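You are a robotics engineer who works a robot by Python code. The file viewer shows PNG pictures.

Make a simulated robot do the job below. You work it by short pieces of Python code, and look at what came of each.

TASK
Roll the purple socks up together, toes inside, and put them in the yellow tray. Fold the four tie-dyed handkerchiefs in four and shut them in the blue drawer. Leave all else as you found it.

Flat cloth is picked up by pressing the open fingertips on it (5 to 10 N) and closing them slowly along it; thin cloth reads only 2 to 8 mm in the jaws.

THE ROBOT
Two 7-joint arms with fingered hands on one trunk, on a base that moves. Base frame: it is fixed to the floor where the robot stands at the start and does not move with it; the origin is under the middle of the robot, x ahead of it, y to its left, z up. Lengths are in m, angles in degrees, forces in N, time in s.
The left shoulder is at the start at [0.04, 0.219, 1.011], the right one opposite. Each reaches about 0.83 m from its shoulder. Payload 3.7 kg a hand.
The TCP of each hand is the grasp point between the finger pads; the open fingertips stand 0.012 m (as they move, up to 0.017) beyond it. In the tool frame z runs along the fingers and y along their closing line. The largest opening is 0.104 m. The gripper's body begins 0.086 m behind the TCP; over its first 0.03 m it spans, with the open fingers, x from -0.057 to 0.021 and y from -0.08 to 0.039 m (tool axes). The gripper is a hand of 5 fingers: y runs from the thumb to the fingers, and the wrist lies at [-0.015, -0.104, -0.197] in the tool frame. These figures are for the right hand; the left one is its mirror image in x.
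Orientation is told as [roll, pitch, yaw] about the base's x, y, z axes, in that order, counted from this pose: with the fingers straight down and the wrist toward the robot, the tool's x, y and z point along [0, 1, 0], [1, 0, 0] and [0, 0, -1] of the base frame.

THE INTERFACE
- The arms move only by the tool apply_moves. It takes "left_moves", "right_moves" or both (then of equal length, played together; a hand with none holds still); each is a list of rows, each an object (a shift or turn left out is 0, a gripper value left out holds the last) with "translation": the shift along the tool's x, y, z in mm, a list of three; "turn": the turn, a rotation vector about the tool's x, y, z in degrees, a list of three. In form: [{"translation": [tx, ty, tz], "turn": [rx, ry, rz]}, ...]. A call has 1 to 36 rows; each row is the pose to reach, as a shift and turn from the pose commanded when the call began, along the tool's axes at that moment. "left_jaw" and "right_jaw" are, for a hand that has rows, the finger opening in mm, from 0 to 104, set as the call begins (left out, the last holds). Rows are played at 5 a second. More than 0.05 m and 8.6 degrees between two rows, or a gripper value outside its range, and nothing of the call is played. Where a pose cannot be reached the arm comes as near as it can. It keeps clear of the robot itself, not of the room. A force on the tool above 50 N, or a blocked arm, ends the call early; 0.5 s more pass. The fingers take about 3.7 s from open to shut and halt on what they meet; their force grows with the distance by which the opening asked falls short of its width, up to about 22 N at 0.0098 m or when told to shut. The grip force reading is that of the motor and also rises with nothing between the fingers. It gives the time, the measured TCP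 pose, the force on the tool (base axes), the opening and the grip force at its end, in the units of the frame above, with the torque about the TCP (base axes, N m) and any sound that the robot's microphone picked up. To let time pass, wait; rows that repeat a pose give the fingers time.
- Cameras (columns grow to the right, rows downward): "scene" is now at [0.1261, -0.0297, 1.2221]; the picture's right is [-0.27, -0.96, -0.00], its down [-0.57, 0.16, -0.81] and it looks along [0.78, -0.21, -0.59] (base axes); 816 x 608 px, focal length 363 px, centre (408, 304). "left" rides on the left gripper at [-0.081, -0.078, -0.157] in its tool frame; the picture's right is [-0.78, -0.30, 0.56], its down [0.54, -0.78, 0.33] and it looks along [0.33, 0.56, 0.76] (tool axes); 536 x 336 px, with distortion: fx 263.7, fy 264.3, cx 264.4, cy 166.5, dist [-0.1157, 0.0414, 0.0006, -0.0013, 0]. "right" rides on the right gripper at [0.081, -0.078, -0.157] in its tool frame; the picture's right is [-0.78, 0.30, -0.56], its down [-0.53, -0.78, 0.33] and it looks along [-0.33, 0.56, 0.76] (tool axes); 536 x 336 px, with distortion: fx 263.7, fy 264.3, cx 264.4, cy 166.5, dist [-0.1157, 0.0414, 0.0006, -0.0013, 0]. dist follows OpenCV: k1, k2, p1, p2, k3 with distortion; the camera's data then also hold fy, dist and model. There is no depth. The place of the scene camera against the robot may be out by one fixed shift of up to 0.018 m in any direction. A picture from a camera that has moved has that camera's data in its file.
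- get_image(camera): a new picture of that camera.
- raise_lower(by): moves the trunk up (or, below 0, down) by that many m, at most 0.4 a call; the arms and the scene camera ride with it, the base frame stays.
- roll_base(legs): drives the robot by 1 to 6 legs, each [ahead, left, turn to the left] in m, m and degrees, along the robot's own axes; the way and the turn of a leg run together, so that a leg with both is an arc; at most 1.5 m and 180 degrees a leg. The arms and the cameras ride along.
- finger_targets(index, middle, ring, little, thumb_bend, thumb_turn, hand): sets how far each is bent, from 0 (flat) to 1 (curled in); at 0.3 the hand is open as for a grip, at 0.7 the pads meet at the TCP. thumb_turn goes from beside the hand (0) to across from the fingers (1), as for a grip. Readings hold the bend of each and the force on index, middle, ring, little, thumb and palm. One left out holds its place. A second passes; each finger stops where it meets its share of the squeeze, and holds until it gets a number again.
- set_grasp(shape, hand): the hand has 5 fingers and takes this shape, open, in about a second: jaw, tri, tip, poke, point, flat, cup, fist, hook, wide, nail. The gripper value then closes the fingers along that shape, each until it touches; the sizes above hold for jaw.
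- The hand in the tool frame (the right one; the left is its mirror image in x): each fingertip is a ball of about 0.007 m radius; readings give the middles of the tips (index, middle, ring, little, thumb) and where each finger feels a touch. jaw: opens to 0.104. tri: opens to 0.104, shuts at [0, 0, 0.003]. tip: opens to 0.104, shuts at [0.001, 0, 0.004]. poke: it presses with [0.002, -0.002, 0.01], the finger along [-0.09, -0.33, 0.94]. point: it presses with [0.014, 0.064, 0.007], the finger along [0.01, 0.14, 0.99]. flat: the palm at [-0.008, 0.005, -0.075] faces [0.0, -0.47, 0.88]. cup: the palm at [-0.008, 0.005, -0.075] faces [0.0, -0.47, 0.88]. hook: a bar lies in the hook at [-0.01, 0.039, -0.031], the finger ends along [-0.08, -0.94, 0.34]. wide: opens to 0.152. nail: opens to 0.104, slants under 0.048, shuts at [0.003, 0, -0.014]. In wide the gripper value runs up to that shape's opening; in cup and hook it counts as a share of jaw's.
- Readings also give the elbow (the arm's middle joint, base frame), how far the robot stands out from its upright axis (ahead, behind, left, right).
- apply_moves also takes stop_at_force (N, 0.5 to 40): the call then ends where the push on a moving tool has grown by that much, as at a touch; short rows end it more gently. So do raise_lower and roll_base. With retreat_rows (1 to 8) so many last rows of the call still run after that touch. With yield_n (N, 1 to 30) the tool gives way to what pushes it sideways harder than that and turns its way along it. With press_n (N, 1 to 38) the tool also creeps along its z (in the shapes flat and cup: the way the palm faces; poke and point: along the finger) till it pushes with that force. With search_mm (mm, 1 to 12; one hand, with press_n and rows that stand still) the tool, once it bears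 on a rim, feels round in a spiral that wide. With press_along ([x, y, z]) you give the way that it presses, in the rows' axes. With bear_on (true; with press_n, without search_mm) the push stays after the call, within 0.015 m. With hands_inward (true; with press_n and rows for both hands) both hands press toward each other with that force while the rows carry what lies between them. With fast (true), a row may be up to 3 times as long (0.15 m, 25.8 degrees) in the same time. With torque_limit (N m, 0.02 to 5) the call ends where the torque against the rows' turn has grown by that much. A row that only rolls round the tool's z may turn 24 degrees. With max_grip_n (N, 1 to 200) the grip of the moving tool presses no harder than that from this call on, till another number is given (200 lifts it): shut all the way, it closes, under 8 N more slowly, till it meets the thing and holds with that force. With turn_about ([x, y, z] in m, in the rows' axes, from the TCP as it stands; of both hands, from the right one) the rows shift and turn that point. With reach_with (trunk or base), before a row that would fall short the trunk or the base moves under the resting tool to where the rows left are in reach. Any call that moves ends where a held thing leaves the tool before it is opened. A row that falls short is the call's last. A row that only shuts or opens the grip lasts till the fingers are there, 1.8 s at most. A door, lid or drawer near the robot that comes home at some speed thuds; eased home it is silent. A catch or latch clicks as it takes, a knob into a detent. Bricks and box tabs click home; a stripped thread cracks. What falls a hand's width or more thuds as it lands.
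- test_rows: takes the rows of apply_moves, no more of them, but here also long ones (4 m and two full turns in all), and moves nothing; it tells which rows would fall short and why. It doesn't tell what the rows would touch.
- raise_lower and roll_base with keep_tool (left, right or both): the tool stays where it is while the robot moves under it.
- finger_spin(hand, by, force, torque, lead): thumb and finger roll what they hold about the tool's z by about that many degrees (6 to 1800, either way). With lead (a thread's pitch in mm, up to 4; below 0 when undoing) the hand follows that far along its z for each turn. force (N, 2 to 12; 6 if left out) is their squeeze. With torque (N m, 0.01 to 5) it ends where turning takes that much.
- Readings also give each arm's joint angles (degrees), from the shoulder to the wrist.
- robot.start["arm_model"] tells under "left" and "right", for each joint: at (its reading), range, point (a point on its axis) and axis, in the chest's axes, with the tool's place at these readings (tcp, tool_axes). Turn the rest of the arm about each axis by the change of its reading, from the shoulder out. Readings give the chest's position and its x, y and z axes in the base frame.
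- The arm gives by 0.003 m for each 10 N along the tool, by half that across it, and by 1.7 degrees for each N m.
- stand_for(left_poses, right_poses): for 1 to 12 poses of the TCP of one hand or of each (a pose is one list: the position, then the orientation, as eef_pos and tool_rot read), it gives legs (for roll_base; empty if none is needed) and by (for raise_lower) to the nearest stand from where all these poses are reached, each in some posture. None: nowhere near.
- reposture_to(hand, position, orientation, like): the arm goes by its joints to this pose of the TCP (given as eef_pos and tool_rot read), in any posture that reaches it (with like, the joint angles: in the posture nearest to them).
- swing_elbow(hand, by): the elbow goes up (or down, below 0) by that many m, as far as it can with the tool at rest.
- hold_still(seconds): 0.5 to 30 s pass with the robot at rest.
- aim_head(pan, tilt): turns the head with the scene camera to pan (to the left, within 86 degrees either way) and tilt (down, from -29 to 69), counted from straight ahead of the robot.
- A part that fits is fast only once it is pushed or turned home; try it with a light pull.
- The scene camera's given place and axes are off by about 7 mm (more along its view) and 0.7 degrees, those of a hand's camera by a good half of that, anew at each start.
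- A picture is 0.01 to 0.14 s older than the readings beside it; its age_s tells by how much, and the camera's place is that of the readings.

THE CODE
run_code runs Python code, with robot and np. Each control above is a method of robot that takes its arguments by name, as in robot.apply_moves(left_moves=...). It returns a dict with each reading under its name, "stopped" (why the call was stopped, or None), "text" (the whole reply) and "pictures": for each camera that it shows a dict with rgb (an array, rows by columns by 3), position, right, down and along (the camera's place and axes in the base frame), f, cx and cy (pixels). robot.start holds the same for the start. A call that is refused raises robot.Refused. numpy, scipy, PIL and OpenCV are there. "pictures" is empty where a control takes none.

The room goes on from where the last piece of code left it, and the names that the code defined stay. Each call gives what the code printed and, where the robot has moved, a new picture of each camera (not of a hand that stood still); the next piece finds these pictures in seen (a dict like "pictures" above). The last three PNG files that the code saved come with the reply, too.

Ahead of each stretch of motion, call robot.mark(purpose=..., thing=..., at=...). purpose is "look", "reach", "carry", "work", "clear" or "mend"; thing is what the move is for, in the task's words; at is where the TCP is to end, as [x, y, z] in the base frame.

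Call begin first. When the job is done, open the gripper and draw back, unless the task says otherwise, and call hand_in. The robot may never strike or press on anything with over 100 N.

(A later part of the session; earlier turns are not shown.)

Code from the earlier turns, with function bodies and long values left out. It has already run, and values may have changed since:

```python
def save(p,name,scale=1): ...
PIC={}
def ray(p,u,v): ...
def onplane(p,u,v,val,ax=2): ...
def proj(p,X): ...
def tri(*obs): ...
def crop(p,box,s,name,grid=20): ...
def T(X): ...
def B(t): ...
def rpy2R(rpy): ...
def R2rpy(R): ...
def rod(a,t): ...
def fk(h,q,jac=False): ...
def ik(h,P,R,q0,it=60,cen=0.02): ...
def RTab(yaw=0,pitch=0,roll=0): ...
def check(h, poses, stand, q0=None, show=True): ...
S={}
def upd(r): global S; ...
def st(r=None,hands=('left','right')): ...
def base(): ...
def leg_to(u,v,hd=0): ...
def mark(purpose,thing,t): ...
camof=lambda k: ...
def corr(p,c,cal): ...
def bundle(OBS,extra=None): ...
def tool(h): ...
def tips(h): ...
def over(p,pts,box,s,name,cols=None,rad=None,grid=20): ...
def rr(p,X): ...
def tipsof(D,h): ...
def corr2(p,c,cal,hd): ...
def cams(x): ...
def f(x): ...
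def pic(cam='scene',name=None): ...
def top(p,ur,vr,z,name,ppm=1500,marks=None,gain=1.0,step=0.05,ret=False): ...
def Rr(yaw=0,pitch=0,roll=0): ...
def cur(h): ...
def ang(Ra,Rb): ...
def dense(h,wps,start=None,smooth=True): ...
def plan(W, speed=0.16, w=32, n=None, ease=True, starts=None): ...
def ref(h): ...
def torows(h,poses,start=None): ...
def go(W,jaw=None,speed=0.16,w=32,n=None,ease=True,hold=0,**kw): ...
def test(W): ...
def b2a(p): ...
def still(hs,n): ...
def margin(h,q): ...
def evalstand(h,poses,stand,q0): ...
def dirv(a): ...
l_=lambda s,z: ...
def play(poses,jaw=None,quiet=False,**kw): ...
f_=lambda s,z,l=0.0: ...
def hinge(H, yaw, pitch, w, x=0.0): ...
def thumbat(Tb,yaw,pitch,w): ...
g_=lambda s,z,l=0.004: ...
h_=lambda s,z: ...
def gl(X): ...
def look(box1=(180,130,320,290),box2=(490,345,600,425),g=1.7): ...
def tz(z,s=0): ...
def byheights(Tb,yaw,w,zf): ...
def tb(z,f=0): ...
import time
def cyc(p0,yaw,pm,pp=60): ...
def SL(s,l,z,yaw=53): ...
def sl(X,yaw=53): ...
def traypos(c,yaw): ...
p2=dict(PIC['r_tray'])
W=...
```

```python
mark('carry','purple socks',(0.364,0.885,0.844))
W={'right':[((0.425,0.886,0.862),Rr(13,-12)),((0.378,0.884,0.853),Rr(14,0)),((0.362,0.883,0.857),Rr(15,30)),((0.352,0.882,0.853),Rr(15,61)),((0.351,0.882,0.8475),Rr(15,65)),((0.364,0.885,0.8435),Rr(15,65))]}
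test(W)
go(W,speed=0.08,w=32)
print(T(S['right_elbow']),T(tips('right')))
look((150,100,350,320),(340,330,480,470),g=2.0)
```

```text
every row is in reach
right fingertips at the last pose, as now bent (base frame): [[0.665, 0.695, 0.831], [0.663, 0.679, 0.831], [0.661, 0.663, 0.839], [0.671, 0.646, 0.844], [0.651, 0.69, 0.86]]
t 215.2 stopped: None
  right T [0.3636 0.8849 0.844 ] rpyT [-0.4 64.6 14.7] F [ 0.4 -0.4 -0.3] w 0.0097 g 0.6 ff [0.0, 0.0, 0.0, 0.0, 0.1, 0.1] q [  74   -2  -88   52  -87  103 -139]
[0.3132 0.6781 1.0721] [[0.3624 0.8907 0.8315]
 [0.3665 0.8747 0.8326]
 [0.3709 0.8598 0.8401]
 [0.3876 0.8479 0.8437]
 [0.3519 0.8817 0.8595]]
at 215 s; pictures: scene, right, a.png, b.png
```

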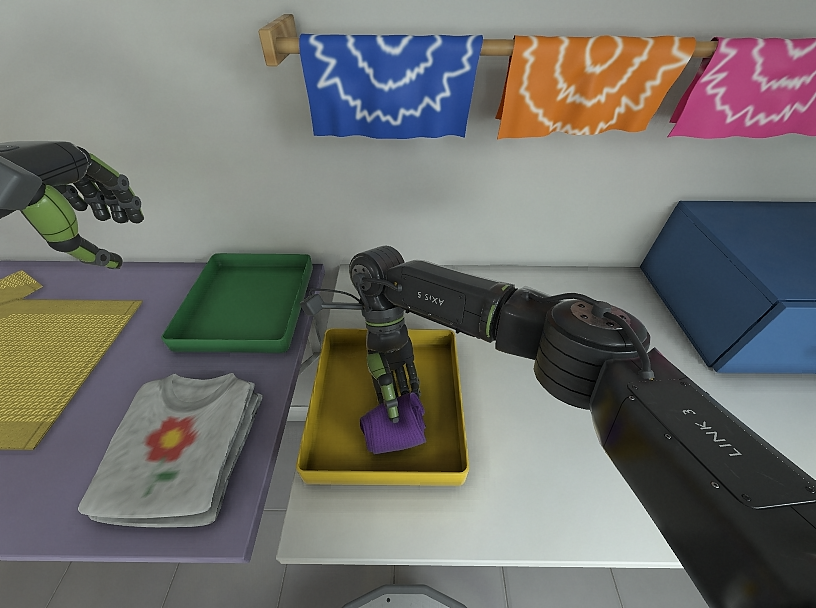

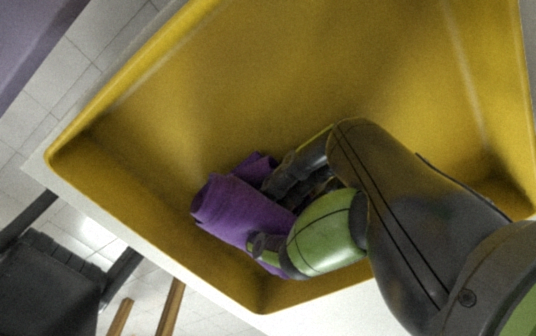

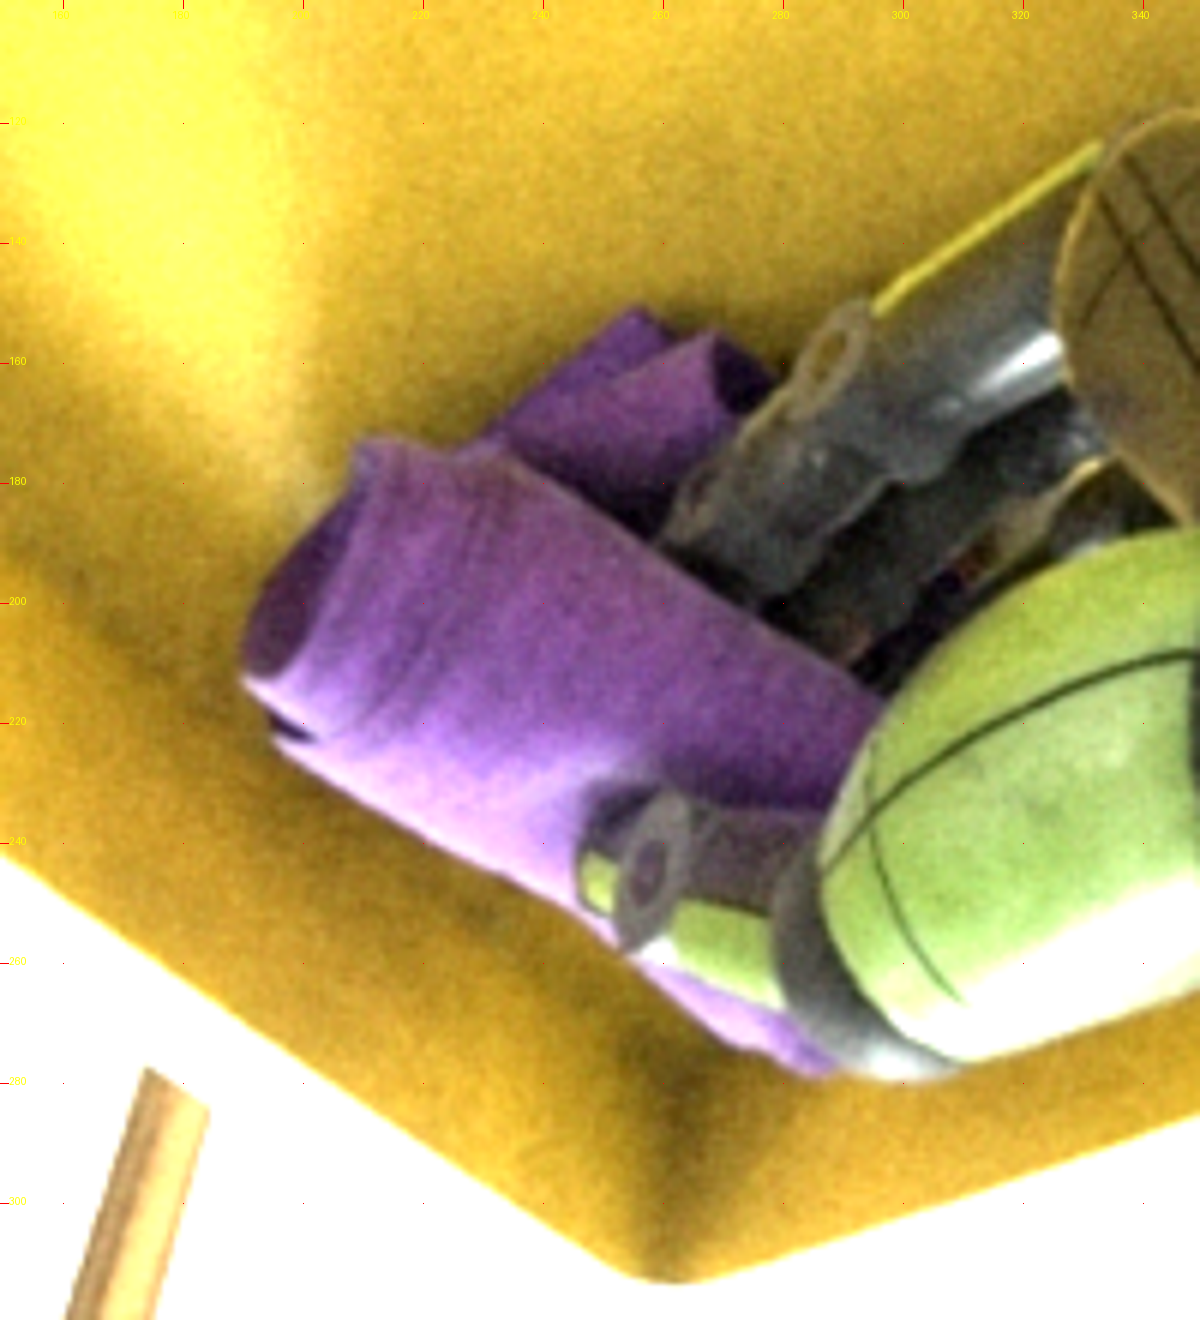

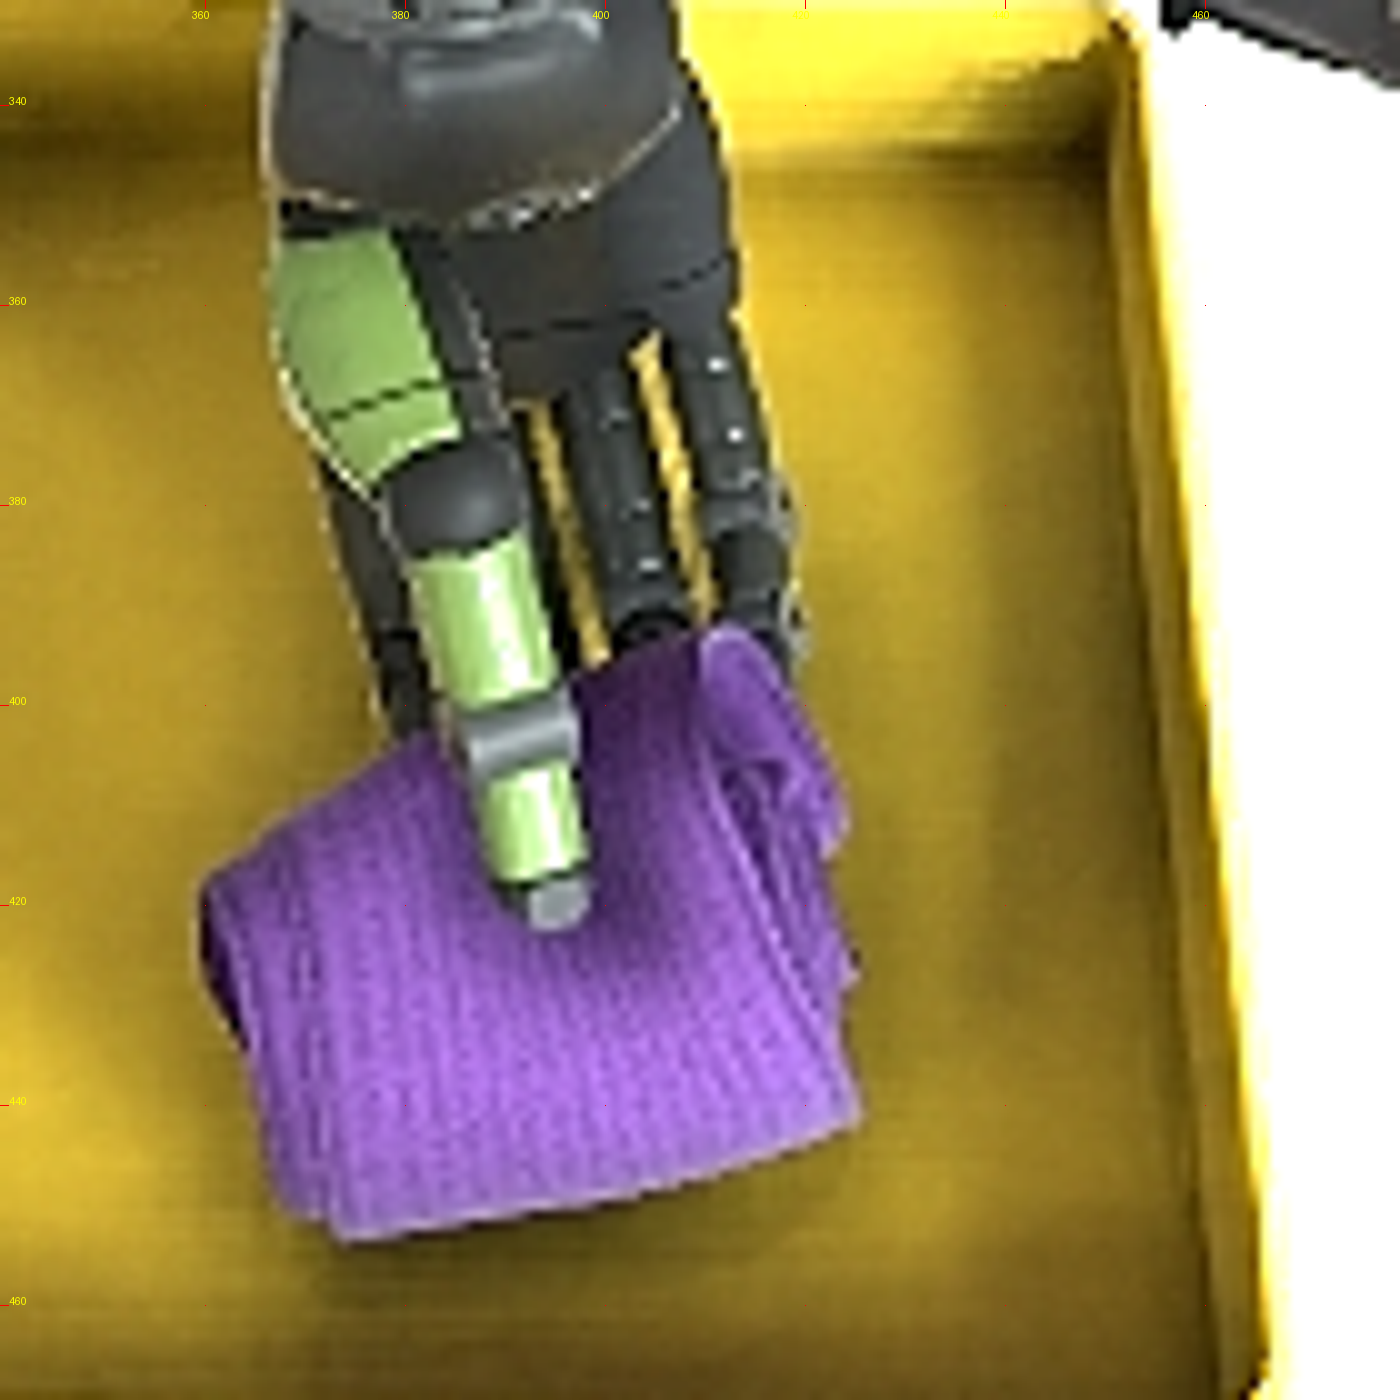

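```python
mark('clear','purple socks',(0.41,0.86,0.99))
Tb=T(tips('right'))[4]; d=dirv(15)
def tb(z,f=0): 
    x=Tb+d*f; x[2]=z; return x
rows=[thumbat(tb(z,f),15,p_,w) for f,z,p_,w in[(0.002,0.858,58,15),(0.005,0.856,50,18),(0.008,0.854,42,21)]]
play({'right':rows},jaw={'right':22},quiet=True)
rows=[thumbat(tb(z,f),15,p_,w) for f,z,p_,w in[(0.011,0.852,34,26),(0.014,0.850,26,31),(0.017,0.848,18,36),(0.019,0.846,11,41),(0.021,0.845,5,46),(0.021,0.844,0,50),(0.021,0.850,-1,52),(0.021,0.862,-2,52),(0.021,0.88,-3,52),(0.021,0.905,-4,52)]]
play({'right':rows},jaw={'right':52},quiet=True)
go({'right':[((0.42,0.84,0.97),Rr(10,-6)),((0.45,0.76,1.06),Rr(4,-10))]},speed=0.18)
look((60,150,300,336),(340,350,480,470),g=2.0)
```

```text
t 220.7 stopped: None
  right T [0.4489 0.7589 1.0606] rpyT [ -0.1 -10.    4.2] F [-0.3 -0.   0.2] w 0.052 g 0.0 ff [0.0, 0.0, 0.0, 0.0, 0.0, 0.0] q [  97   42  -82  124 -124   87 -103]
at 221 s; pictures: scene, right, a.png, b.png
```

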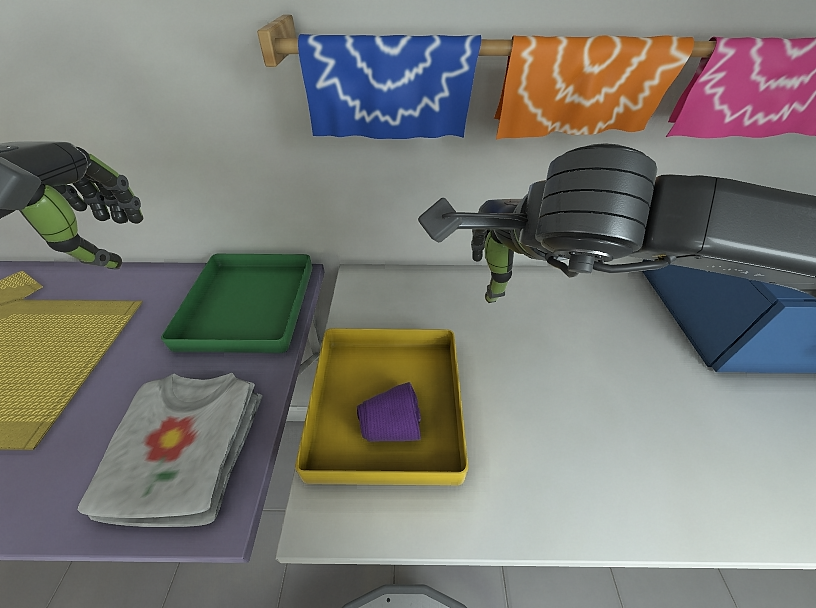

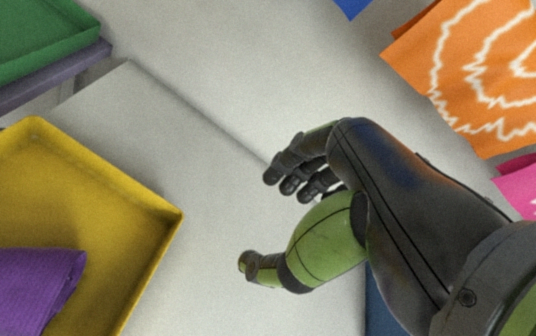

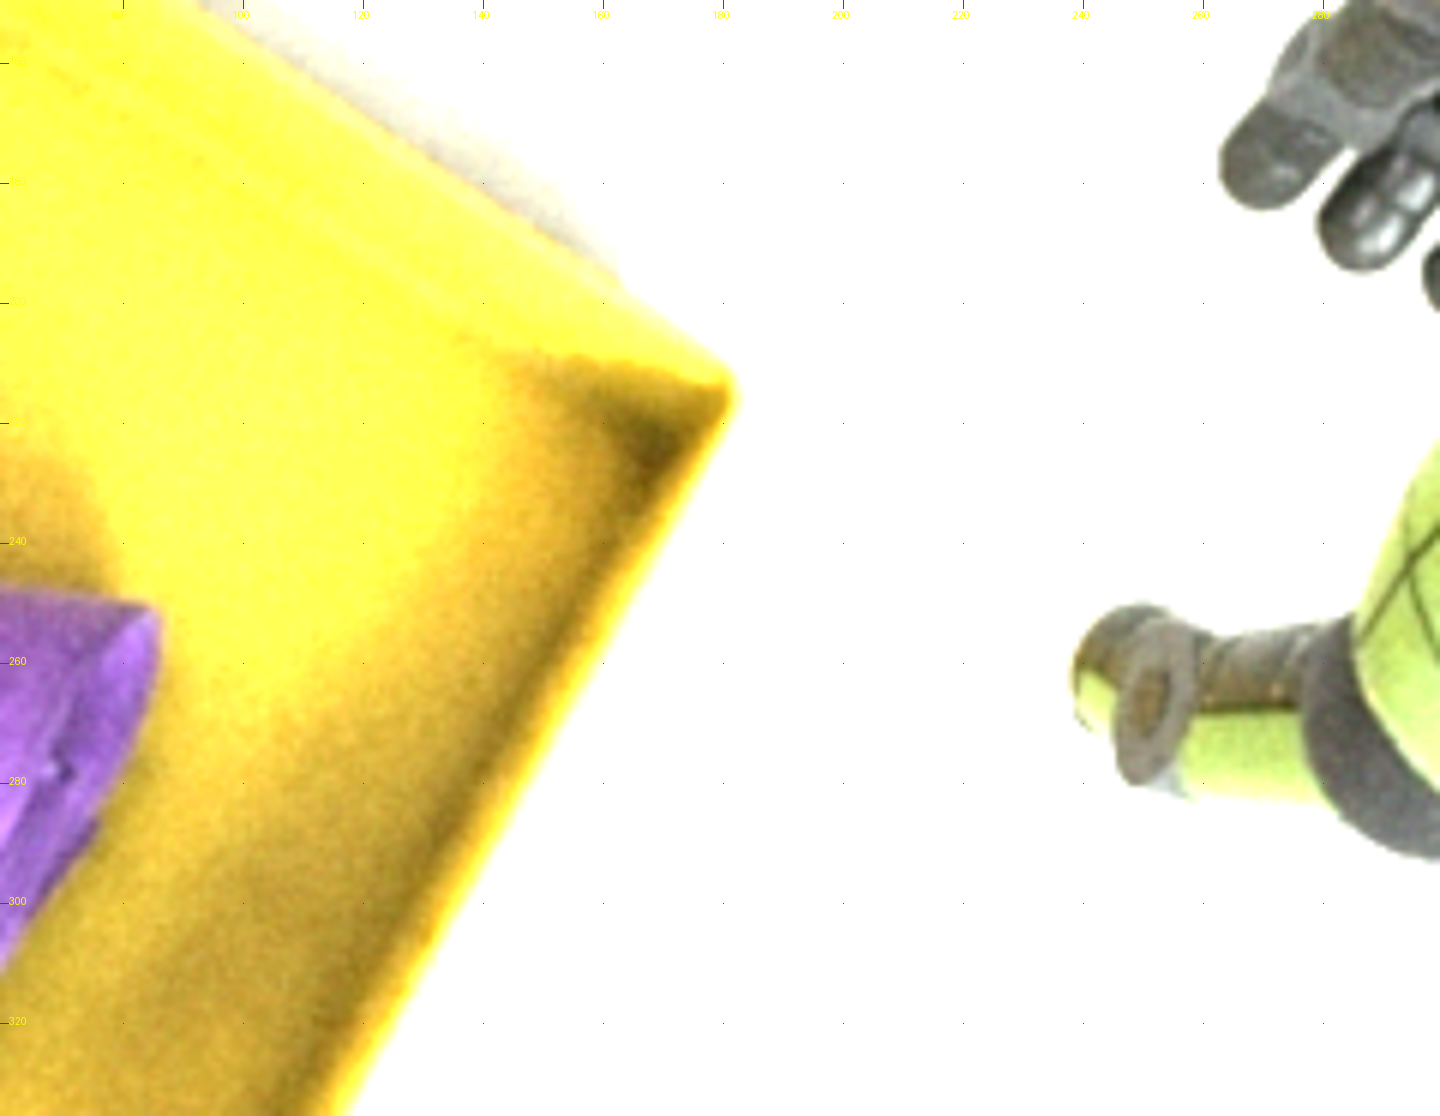

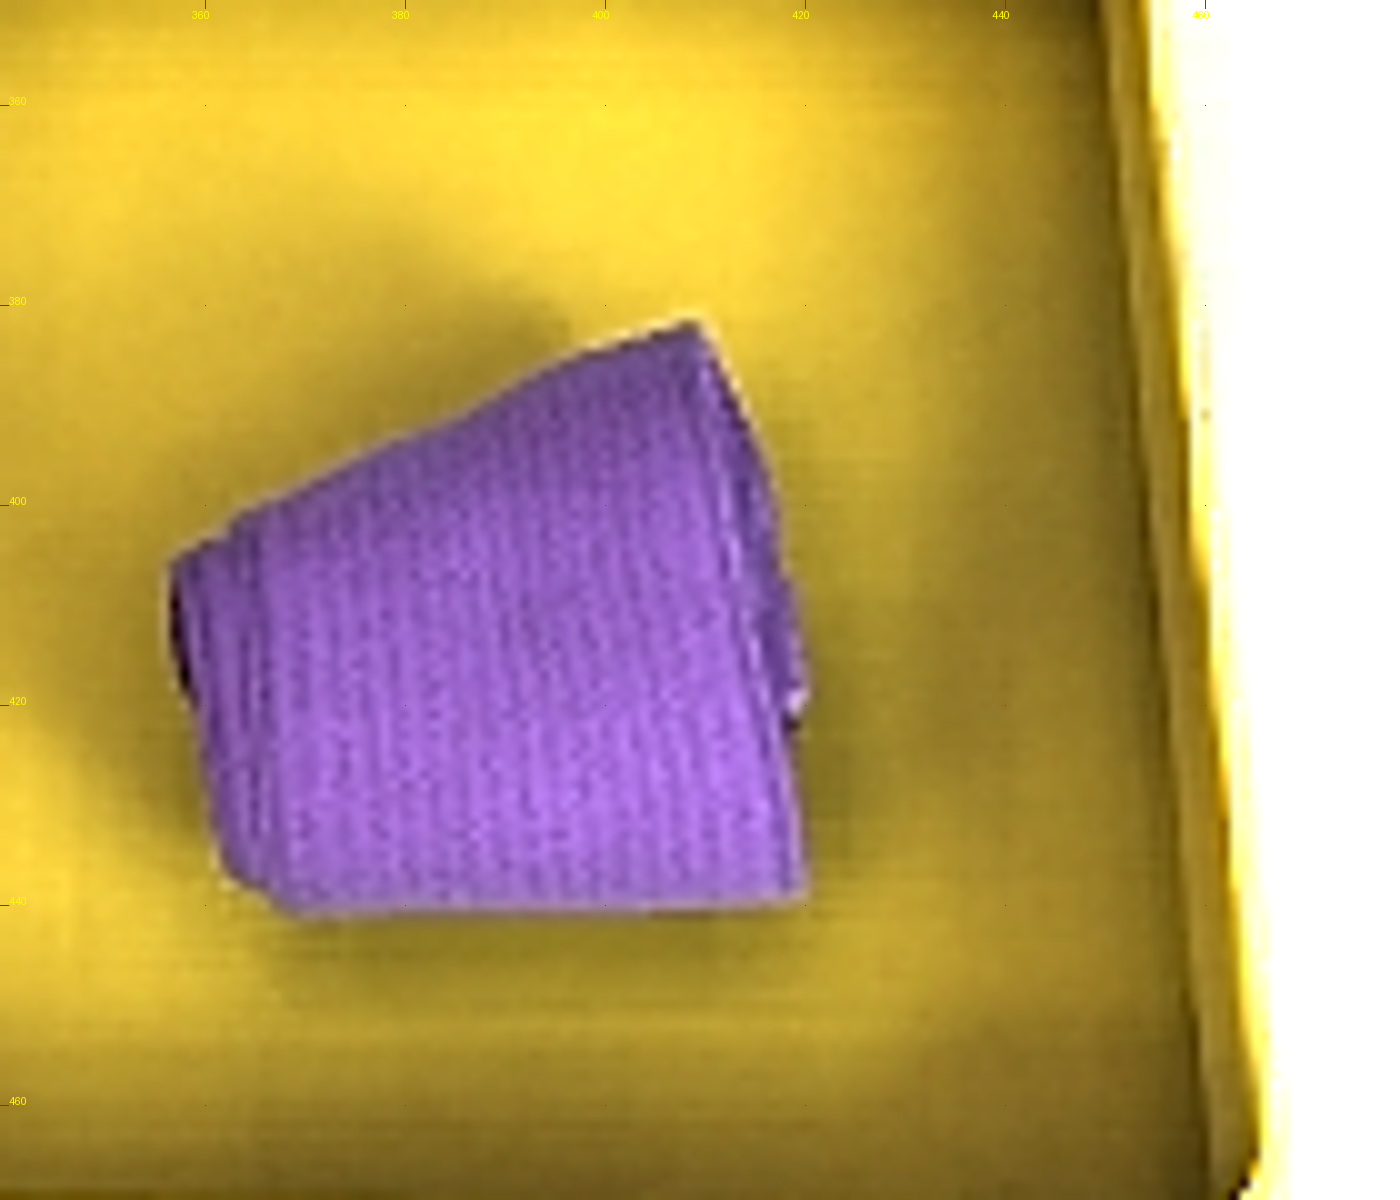

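```python
print(list(PIC.keys()))
PIC['s1']=PIC['sx'];PIC['r1']=PIC['rx']
crop('s1',(250,5,545,155),6,'a.png')
crop('s1',(485,15,816,155),5,'b.png')
crop('s0',(250,0,600,125),5,'c.png')
```

```text
['s0', 'l0', 'r0', 's1', 's2', 's3', 's4', 's5', 'l5', 'r5', 's5c', 'l5c', 'r5c', 'l6', 'r6', 's7', 'r7', 's8', 'r8', 's9', 'r9', 's10', 'r10', 's11', 'r11', 's12', 'r12', 's13', 'r13', 'sx', 'rx', 'lx', 's_tray', 'r_tray', 'l_tray']
at 221 s; pictures: a.png, b.png, c.png
```

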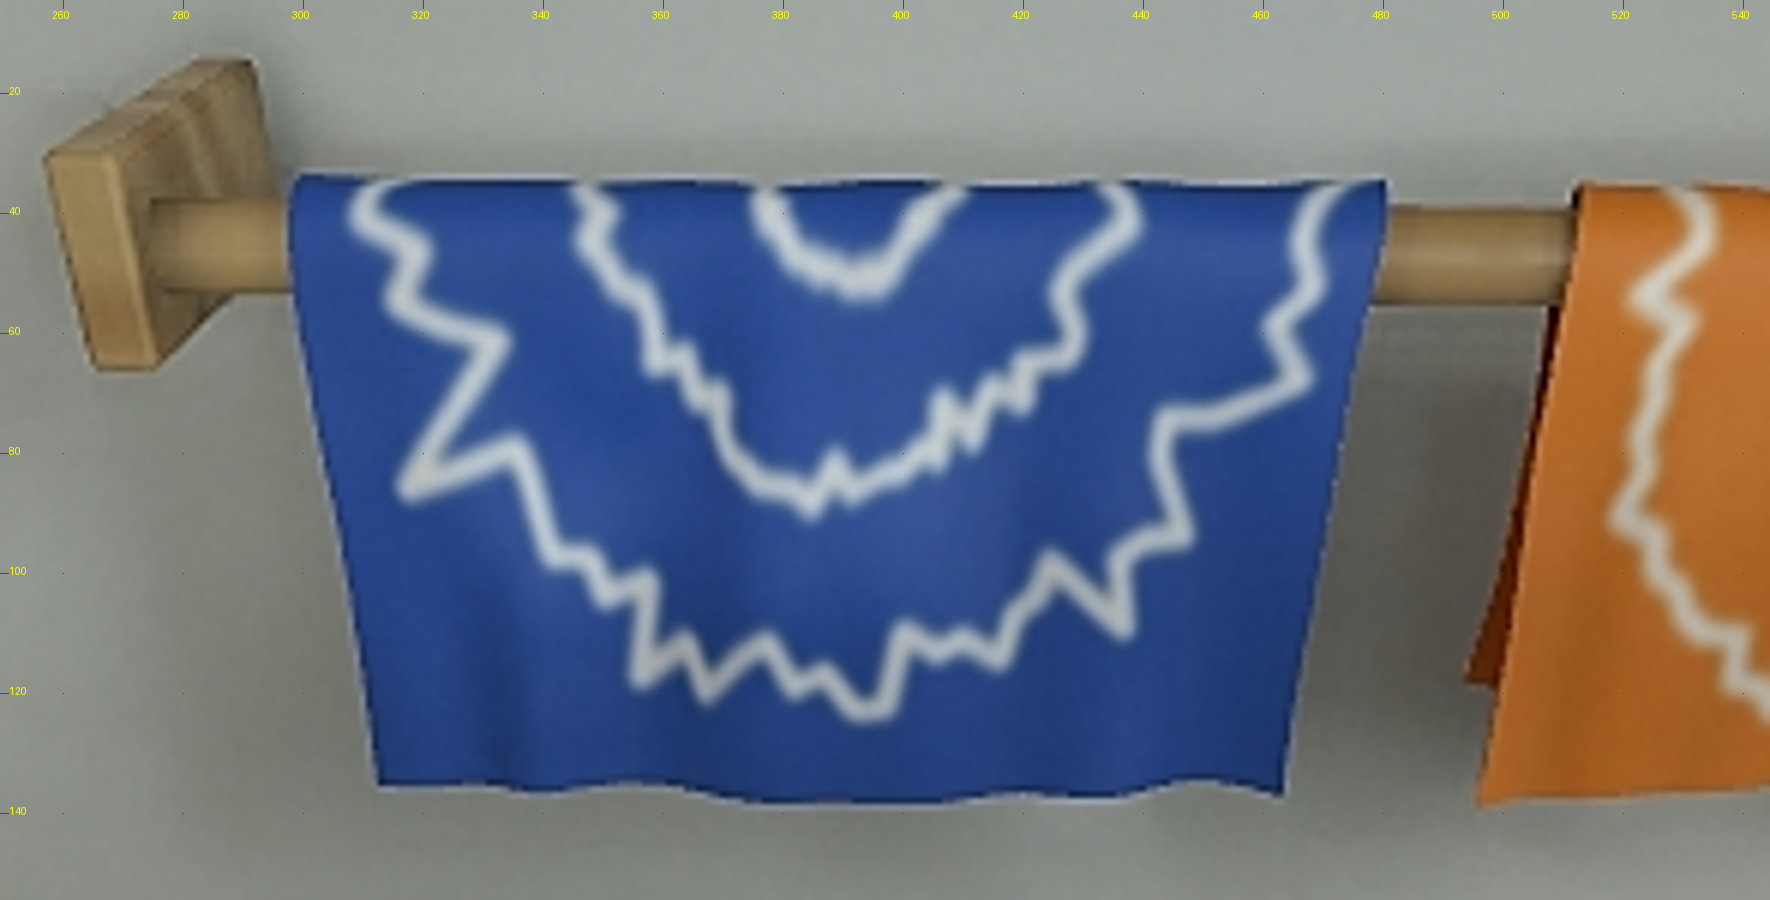

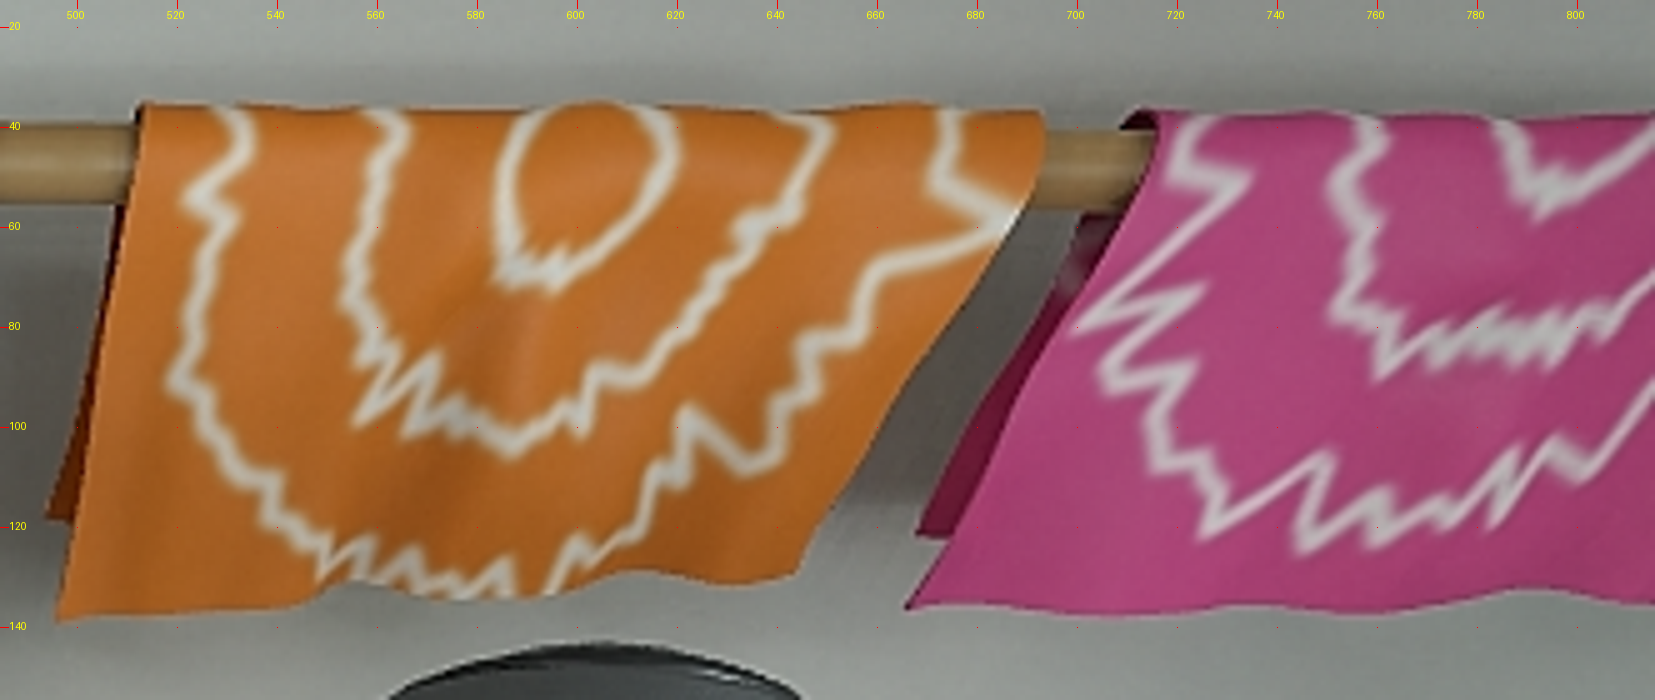

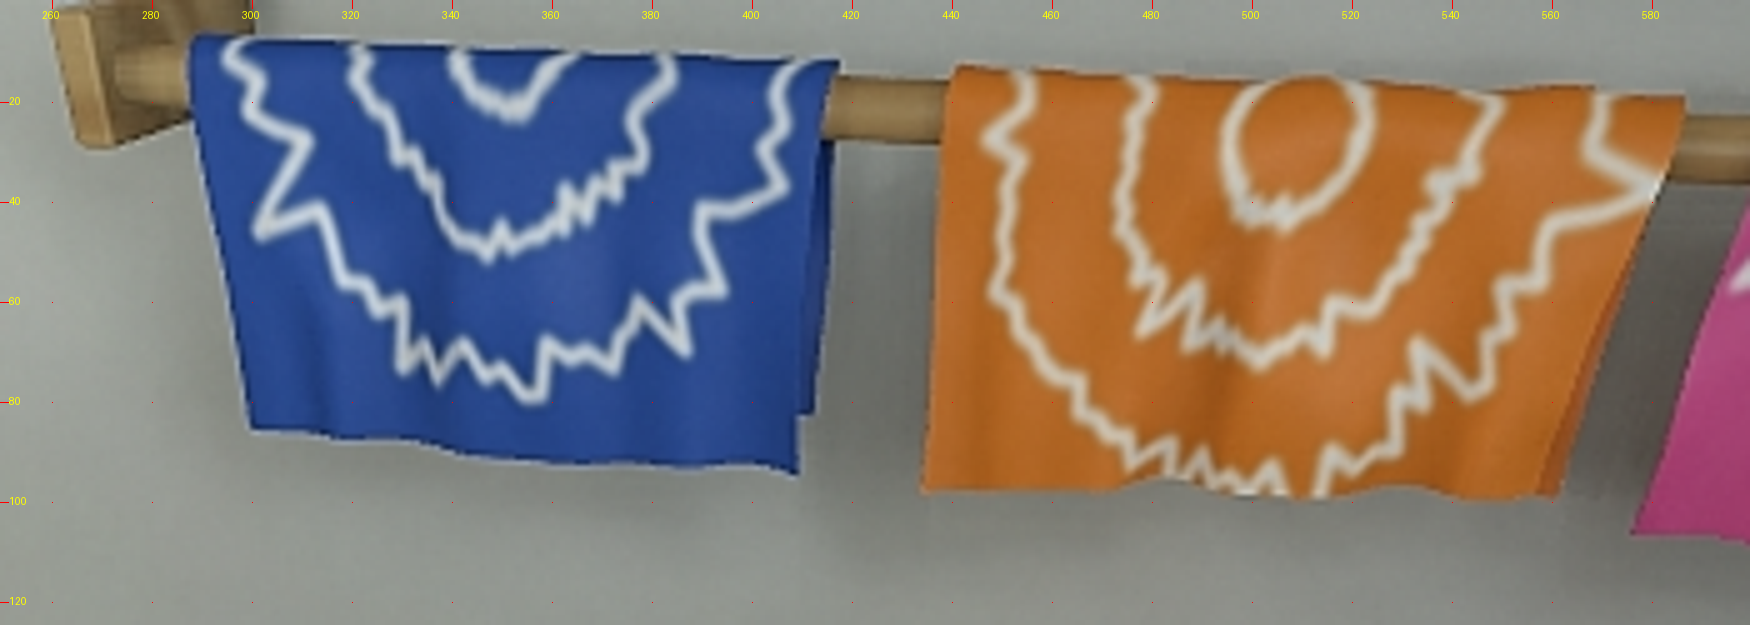

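```python
def t2(a,b,A='s1',Bn='s0'):
    X,e=tri((PIC[A],*a),(PIC[Bn],*b));return np.round(T(X),4),e[0]
for n,a,b in [('bTL',(299,34),(288,7)),('bTR',(480.5,35),(417,12)),('bHL',(312.5,135),(300,85.5)),('bHR',(463.5,137),(409,94.5)),('oTL',(513,35),(441,13)),('oTR',(693,37),(586,19)),('oHL',(496,139),(434,98)),('oHR',(644,129),(557,98.5)),('pHL',(665.5,136),(576,106.5)),('bring',(392,53),(353,23)),('oring',(592,71),(505,44)),('brk',(257,30),(260,2))]:
    print(n,*t2(a,b))
def onU(p,x,y,u):
    o,d=ray(PIC[p] if isinstance(p,str) else p,x,y);o=T(o);d=T(d);return np.round(o+d*(u-o[0])/d[0],4)
def onV(p,x,y,v):
    o,d=ray(PIC[p] if isinstance(p,str) else p,x,y);o=T(o);d=T(d);return np.round(o+d*(v-o[1])/d[1],4)
for u in(0.66,0.67,0.68):
    print(u,onU('s1',495,39,u),onU('s1',495,55,u),onU('s0',428,15.5,u),onU('s0',428,28,u))
for u in(0.675,0.69):
    print('back',u,onU('s0',412,82,u),onU('s1',493.5,118,u),onU('s0',561,98.5,u),onU('s1',667.5,121.5,u))
print([np.round(T(onplane(PIC['r1'],*b,1.15)),3) for b in[(350,20),(380,54),(481,159)]])
for pm in(0,-15,-30,-45):
    for ch in(1.16,1.23):
        print(pm,ch,evalstand('right',[(np.array([0.67,0.78,1.33]),Rr(0,pm)),(np.array([0.67,0.78,1.275]),Rr(0,pm))],(-0.03,0.86,ch,0),np.array(S['right_joint angles'])),
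          evalstand('left',[(np.array([0.67,0.96,1.33]),Rr(0,pm)),(np.array([0.67,0.96,1.275]),Rr(0,pm))],(-0.03,0.86,ch,0),np.array(S['left_joint angles'])))
crop('r1',(320,0,536,230),5,'a.png')
```

```text
bTL [0.6632 1.0038 1.2707] 0.0009
bTR [0.6724 0.7692 1.27  ] 0.0005
bHL [0.6654 1.0101 1.1447] 0.0001
bHR [0.6573 0.7787 1.147 ] 0.0
oTL [0.6703 0.7275 1.2705] 0.0006
oTR [0.6649 0.4978 1.2711] 0.0002
oHL [0.6553 0.7294 1.1452] 0.0
oHR [0.6621 0.5091 1.159 ] 0.0001
pHL [0.6589 0.4741 1.15  ] 0.0004
bring [0.6683 0.8849 1.2508] 0.0
oring [0.6613 0.6145 1.2338] 0.0002
brk [0.6588 1.0552 1.2758] 0.0002
0.66 [0.66   0.7519 1.2684] [0.66   0.7489 1.2512] [0.66   0.7474 1.2671] [0.66   0.7467 1.2504]
0.67 [0.67   0.75   1.2667] [0.67   0.7469 1.2492] [0.67   0.7495 1.2658] [0.67   0.7488 1.2489]
0.68 [0.68   0.7482 1.2651] [0.68   0.745  1.2472] [0.68   0.7516 1.2645] [0.68   0.7508 1.2473]
back 0.675 [0.675  0.7773 1.1639] [0.675  0.7342 1.1684] [0.675  0.5009 1.156 ] [0.675  0.471  1.1656]
back 0.69 [0.69   0.7809 1.16  ] [0.69   0.731  1.1634] [0.69   0.4991 1.1519] [0.69   0.4611 1.1605]
[array([0.656, 0.78 , 1.15 ]), array([0.651, 0.73 , 1.15 ]), array([0.734, 0.443, 1.15 ])]
0 1.16 [-58, -34] [-52, -30]
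0 1.23 [-28, -11] [-26, -15]
-15 1.16 [-9, -16] [-5, 24]
-15 1.23 [27, 35] [27, 36]
-30 1.16 [35, 39] [36, 42]
-30 1.23 [40, 39] [43, 39]
-45 1.16 [31, 24] [30, 24]
-45 1.23 [21, 14] [20, 13]
at 221 s; pictures: a.png
```

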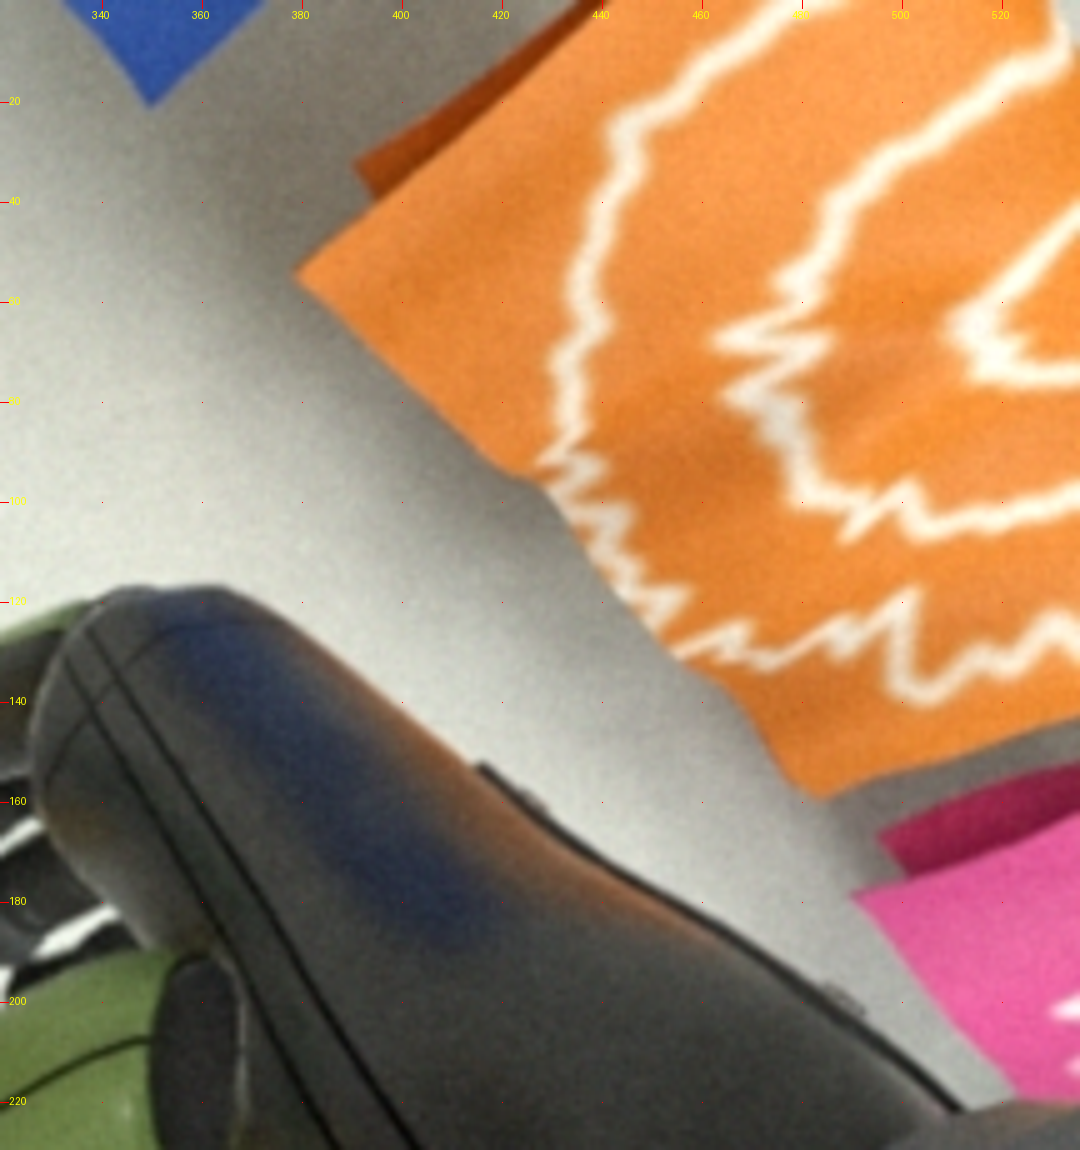

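```python
def RH(h,pitch,tilt=15,yaw=0):
    # hand pitched, then tilted about its closing line so that the wrist leans outward
    R=Rr(yaw,pitch);best=None
    for s in(1,-1):
        Rt=R@rod(np.array([0,1.,0]),np.radians(s*tilt));out=(Rt@[0,0,-1.])@dirv(yaw+90)*(1 if h=='left' else -1)
        if best is None or out>best[0]:best=(out,Rt)
    return best[1]
print(np.round(RH('right',-32)@[0.081,-0.078,-0.157],3),np.round(RH('left',-32)@[-0.081,-0.078,-0.157],3),np.round(RH('right',-32)@[-0.015,-0.104,-0.197],3))
qR=np.array(S['right_joint angles']);qL=np.array(S['left_joint angles'])
A=np.array
def both(pts,stand,half=0.0825):
    return [evalstand(h,[(A([u,v+s*half,z]),RH(h,p_)) for u,v,z,p_ in pts],stand,q) for h,s,q in(('left',1,qL),('right',-1,qR))]
for stand in[(-0.03,0.86,1.16,0)]:
    print('blue',both([(0.63,0.886,1.32,-32),(0.671,0.886,1.258,-32),(0.58,0.886,1.36,-32)],stand))
for v0 in(0.40,0.48):
  for ch in(1.16,1.21):
    stand=(-0.03,v0,ch,0);print(stand)
    for n,v in(('orange',0.613),('pink',0.356)):
        print(' ',n,both([(0.63,v,1.32,-32),(0.671,v,1.258,-32),(0.58,v,1.36,-32),(0.56,0.53,0.95,-32),(0.48,0.53,0.84,-32),(0.38,0.53,0.82,-32)],stand))
    for yaw in(60,90):
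        print('  R pinch',yaw,evalstand('right',[(A([0.43,0.53,0.9]),Rr(yaw/2,0)),(A([0.43,0.53,0.815]),Rr(yaw,0)),(A([0.43,0.5,1.1]),Rr(yaw,0)),(A([0.37,0.22,1.1]),Rr(yaw,0)),(A([0.37,0.22,0.93]),Rr(yaw,-10)),(A([0.37,0.12,0.83]),Rr(yaw,-15))],stand,qR))
        print('  L pinch',-yaw,evalstand('left',[(A([0.43,0.53,0.9]),Rr(-yaw/2,0)),(A([0.43,0.53,0.815]),Rr(-yaw,0)),(A([0.43,0.5,1.1]),Rr(-yaw,0)),(A([0.37,0.05,1.1]),Rr(-yaw,0)),(A([0.37,0.02,0.93]),Rr(-yaw,-10)),(A([0.37,0.13,0.83]),Rr(-yaw,-15))],stand,qL))
    print('  R drawer yaw0',evalstand('right',[(A([0.42,0.12,1.1]),Rr(0,0)),(A([0.42,0.12,0.93]),Rr(0,-10)),(A([0.36,0.12,0.83]),Rr(0,0))],stand,qR),'yaw-90',evalstand('right',[(A([0.42,0.12,1.1]),Rr(-20,0)),(A([0.37,0.03,1.1]),Rr(-90,0)),(A([0.37,0.03,0.93]),Rr(-90,-10)),(A([0.37,0.13,0.83]),Rr(-90,-15))],stand,qR))
```

```text
[-0.158  0.038  0.105] [-0.158 -0.038  0.105] [-0.187 -0.065  0.103]
blue [[45, 48, 44], [46, 45, 42]]
(-0.03, 0.4, 1.16, 0)
  orange [[16, 15, 20, 4, 3, 3], [14, 12, 18, 3, -18, -17]]
  pink [[43, 42, 42, 4, 3, 3], [44, 47, 44, 3, -18, -17]]
  R pinch 60 [26, 27, 11, -28, -21, -37]
  L pinch -60 [25, -4, -15, -52, -91, 14]
  R pinch 90 [30, -31, -5, -158, -97, -74]
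  L pinch -90 [15, -58, -99, -81, -49, -27]
  R drawer yaw0 [24, 12, 13] yaw-90 [22, 3, 6, 12]
(-0.03, 0.4, 1.21, 0)
  orange [[21, 20, 25, 3, 3, 3], [18, 16, 21, -8, -28, -32]]
  pink [[41, 38, 46, 3, 3, 3], [46, 42, 48, -8, -28, -32]]
  R pinch 60 [26, 26, 13, -26, -13, -12]
  L pinch -60 [27, 3, -13, -55, -94, 9]
  R pinch 90 [29, -31, -6, -160, -79, -54]
  L pinch -90 [18, -37, -95, -84, -88, 3]
  R drawer yaw0 [21, 11, 5] yaw-90 [19, 3, 9, 12]
(-0.03, 0.48, 1.16, 0)
  orange [[31, 32, 34, -25, -19, -23], [30, 28, 32, -17, -40, -45]]
  pink [[31, 30, 33, -24, -18, -23], [32, 34, 35, -17, -40, -45]]
  R pinch 60 [35, 25, 6, -88, -61, -55]
  L pinch -60 [28, 11, 3, -121, -139, -24]
  R pinch 90 [39, -30, -36, -262, -254, -106]
  L pinch -90 [29, -55, -72, -136, -115, -37]
  R drawer yaw0 [26, 19, 19] yaw-90 [24, 3, 6, 10]
(-0.03, 0.48, 1.21, 0)
  orange [[36, 39, 40, -16, -19, -23], [33, 31, 35, -26, -50, -58]]
  pink [[34, 32, 37, -21, -19, -23], [38, 41, 41, -26, -50, -58]]
  R pinch 60 [28, 27, 8, -65, -51, -28]
  L pinch -60 [27, 19, 4, -173, -149, -35]
  R pinch 90 [35, -31, -35, -332, -168, -195]
  L pinch -90 [32, -22, -54, -133, -150, -59]
  R drawer yaw0 [27, 18, 11] yaw-90 [24, 3, 10, 12]
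at 221 s; pictures: none, as the robot has not moved
```

```python
def laypts(c,psi,pl=-12):
    # strip centre c, long axis at heading psi; returns centre-line points of the two-hand lay-down
    y=psi-90;d=dirv(y);c=A([c[0],c[1],0.])
    return [(c+d*f+[0,0,z],y,p_) for f,z,p_ in[(0.09,1.0,-22),(0.07,0.90,-18),(0.02,0.85,pl),(-0.045,0.82,pl)]]
def both2(pts,stand,half=0.0825,yf=0.7):
    return [evalstand(h,[(c+s*half*dirv(y+90),RH(h,p_,15,y*yf)) for c,y,p_ in pts],stand,q) for h,s,q in(('left',1,qL),('right',-1,qR))]
res=[];t0=time.time()
for u in(-0.16,-0.09):
  for v0 in(0.44,0.50):
    for hd in(0,):
      stand=(u,v0,1.16,hd)
      rl=[min(min(x) for x in both2([(A([0.63,v,1.32]),0,-32),(A([0.671,v,1.258]),0,-32),(A([0.58,v,1.36]),0,-32)],stand)) for v in(0.613,0.356)]
      dr=min(evalstand('right',[(A([0.42,0.12,1.1]),Rr(0,0)),(A([0.42,0.12,0.93]),Rr(0,-10)),(A([0.36,0.12,0.83]),Rr(0,0))],stand,qR))
      for c in[(0.42,0.50),(0.42,0.56),(0.50,0.50),(0.50,0.56)]:
        for psi in(58,68):
            l=both2(laypts(c,psi),stand)
            pn=evalstand('right',[(A([*c,0.9]),Rr(psi/2,0)),(A([*c,0.815]),Rr(psi,0)),(A([*c,0.95]),Rr(psi-10,0))],stand,qR)
            res.append((min(min(l[0]),min(l[1]),min(pn)),stand,rl,dr,c,psi,l,pn))
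for r_ in sorted(res,key=lambda x:-x[0])[:14]: print(r_)
print(time.time()-t0)
```

```text
(12, (-0.09, 0.44, 1.16, 0), [-12, 24], 24, (0.42, 0.56), 58, [[17, 22, 22, 30], [26, 20, 21, 16]], [27, 12, 27])
(10, (-0.09, 0.44, 1.16, 0), [-12, 24], 24, (0.42, 0.5), 58, [[34, 40, 40, 30], [20, 13, 15, 16]], [37, 10, 25])
(10, (-0.09, 0.5, 1.16, 0), [19, 8], 20, (0.42, 0.56), 58, [[34, 40, 40, 30], [20, 13, 15, 16]], [37, 10, 25])
(4, (-0.09, 0.5, 1.16, 0), [19, 8], 20, (0.42, 0.5), 58, [[40, 31, 31, 22], [14, 6, 7, 8]], [39, 4, 20])
(-21, (-0.16, 0.44, 1.16, 0), [-82, -53], 24, (0.42, 0.5), 58, [[7, 5, 9, 29], [19, 14, 15, 14]], [32, -21, 6])
(-21, (-0.16, 0.5, 1.16, 0), [-61, -71], 14, (0.42, 0.56), 58, [[7, 5, 9, 29], [19, 14, 15, 14]], [32, -21, 6])
(-24, (-0.16, 0.44, 1.16, 0), [-82, -53], 24, (0.42, 0.56), 58, [[-8, -12, -9, -5], [24, 19, 20, 19]], [22, -24, 7])
(-24, (-0.09, 0.44, 1.16, 0), [-12, 24], 24, (0.5, 0.5), 58, [[3, 3, 4, 22], [19, 14, 15, 14]], [32, -24, 3])
(-24, (-0.09, 0.5, 1.16, 0), [19, 8], 20, (0.5, 0.56), 58, [[3, 3, 4, 22], [19, 14, 15, 14]], [32, -24, 3])
(-25, (-0.09, 0.44, 1.16, 0), [-12, 24], 24, (0.42, 0.5), 68, [[36, 27, 26, 17], [15, 8, 8, 7]], [38, -25, 7])
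(-25, (-0.09, 0.5, 1.16, 0), [19, 8], 20, (0.42, 0.56), 68, [[36, 27, 26, 17], [15, 8, 8, 7]], [38, -25, 7])
(-32, (-0.09, 0.44, 1.16, 0), [-12, 24], 24, (0.42, 0.56), 68, [[35, 37, 36, 26], [20, 14, 15, 14]], [28, -32, 9])
(-34, (-0.09, 0.44, 1.16, 0), [-12, 24], 24, (0.5, 0.56), 58, [[-13, -16, -11, -7], [24, 19, 20, 19]], [21, -34, 4])
(-39, (-0.09, 0.44, 1.16, 0), [-12, 24], 24, (0.5, 0.56), 68, [[10, 10, 16, 35], [21, 15, 16, 13]], [22, -37, -39])
6.253188371658325
at 221 s; pictures: none, as the robot has not moved
```

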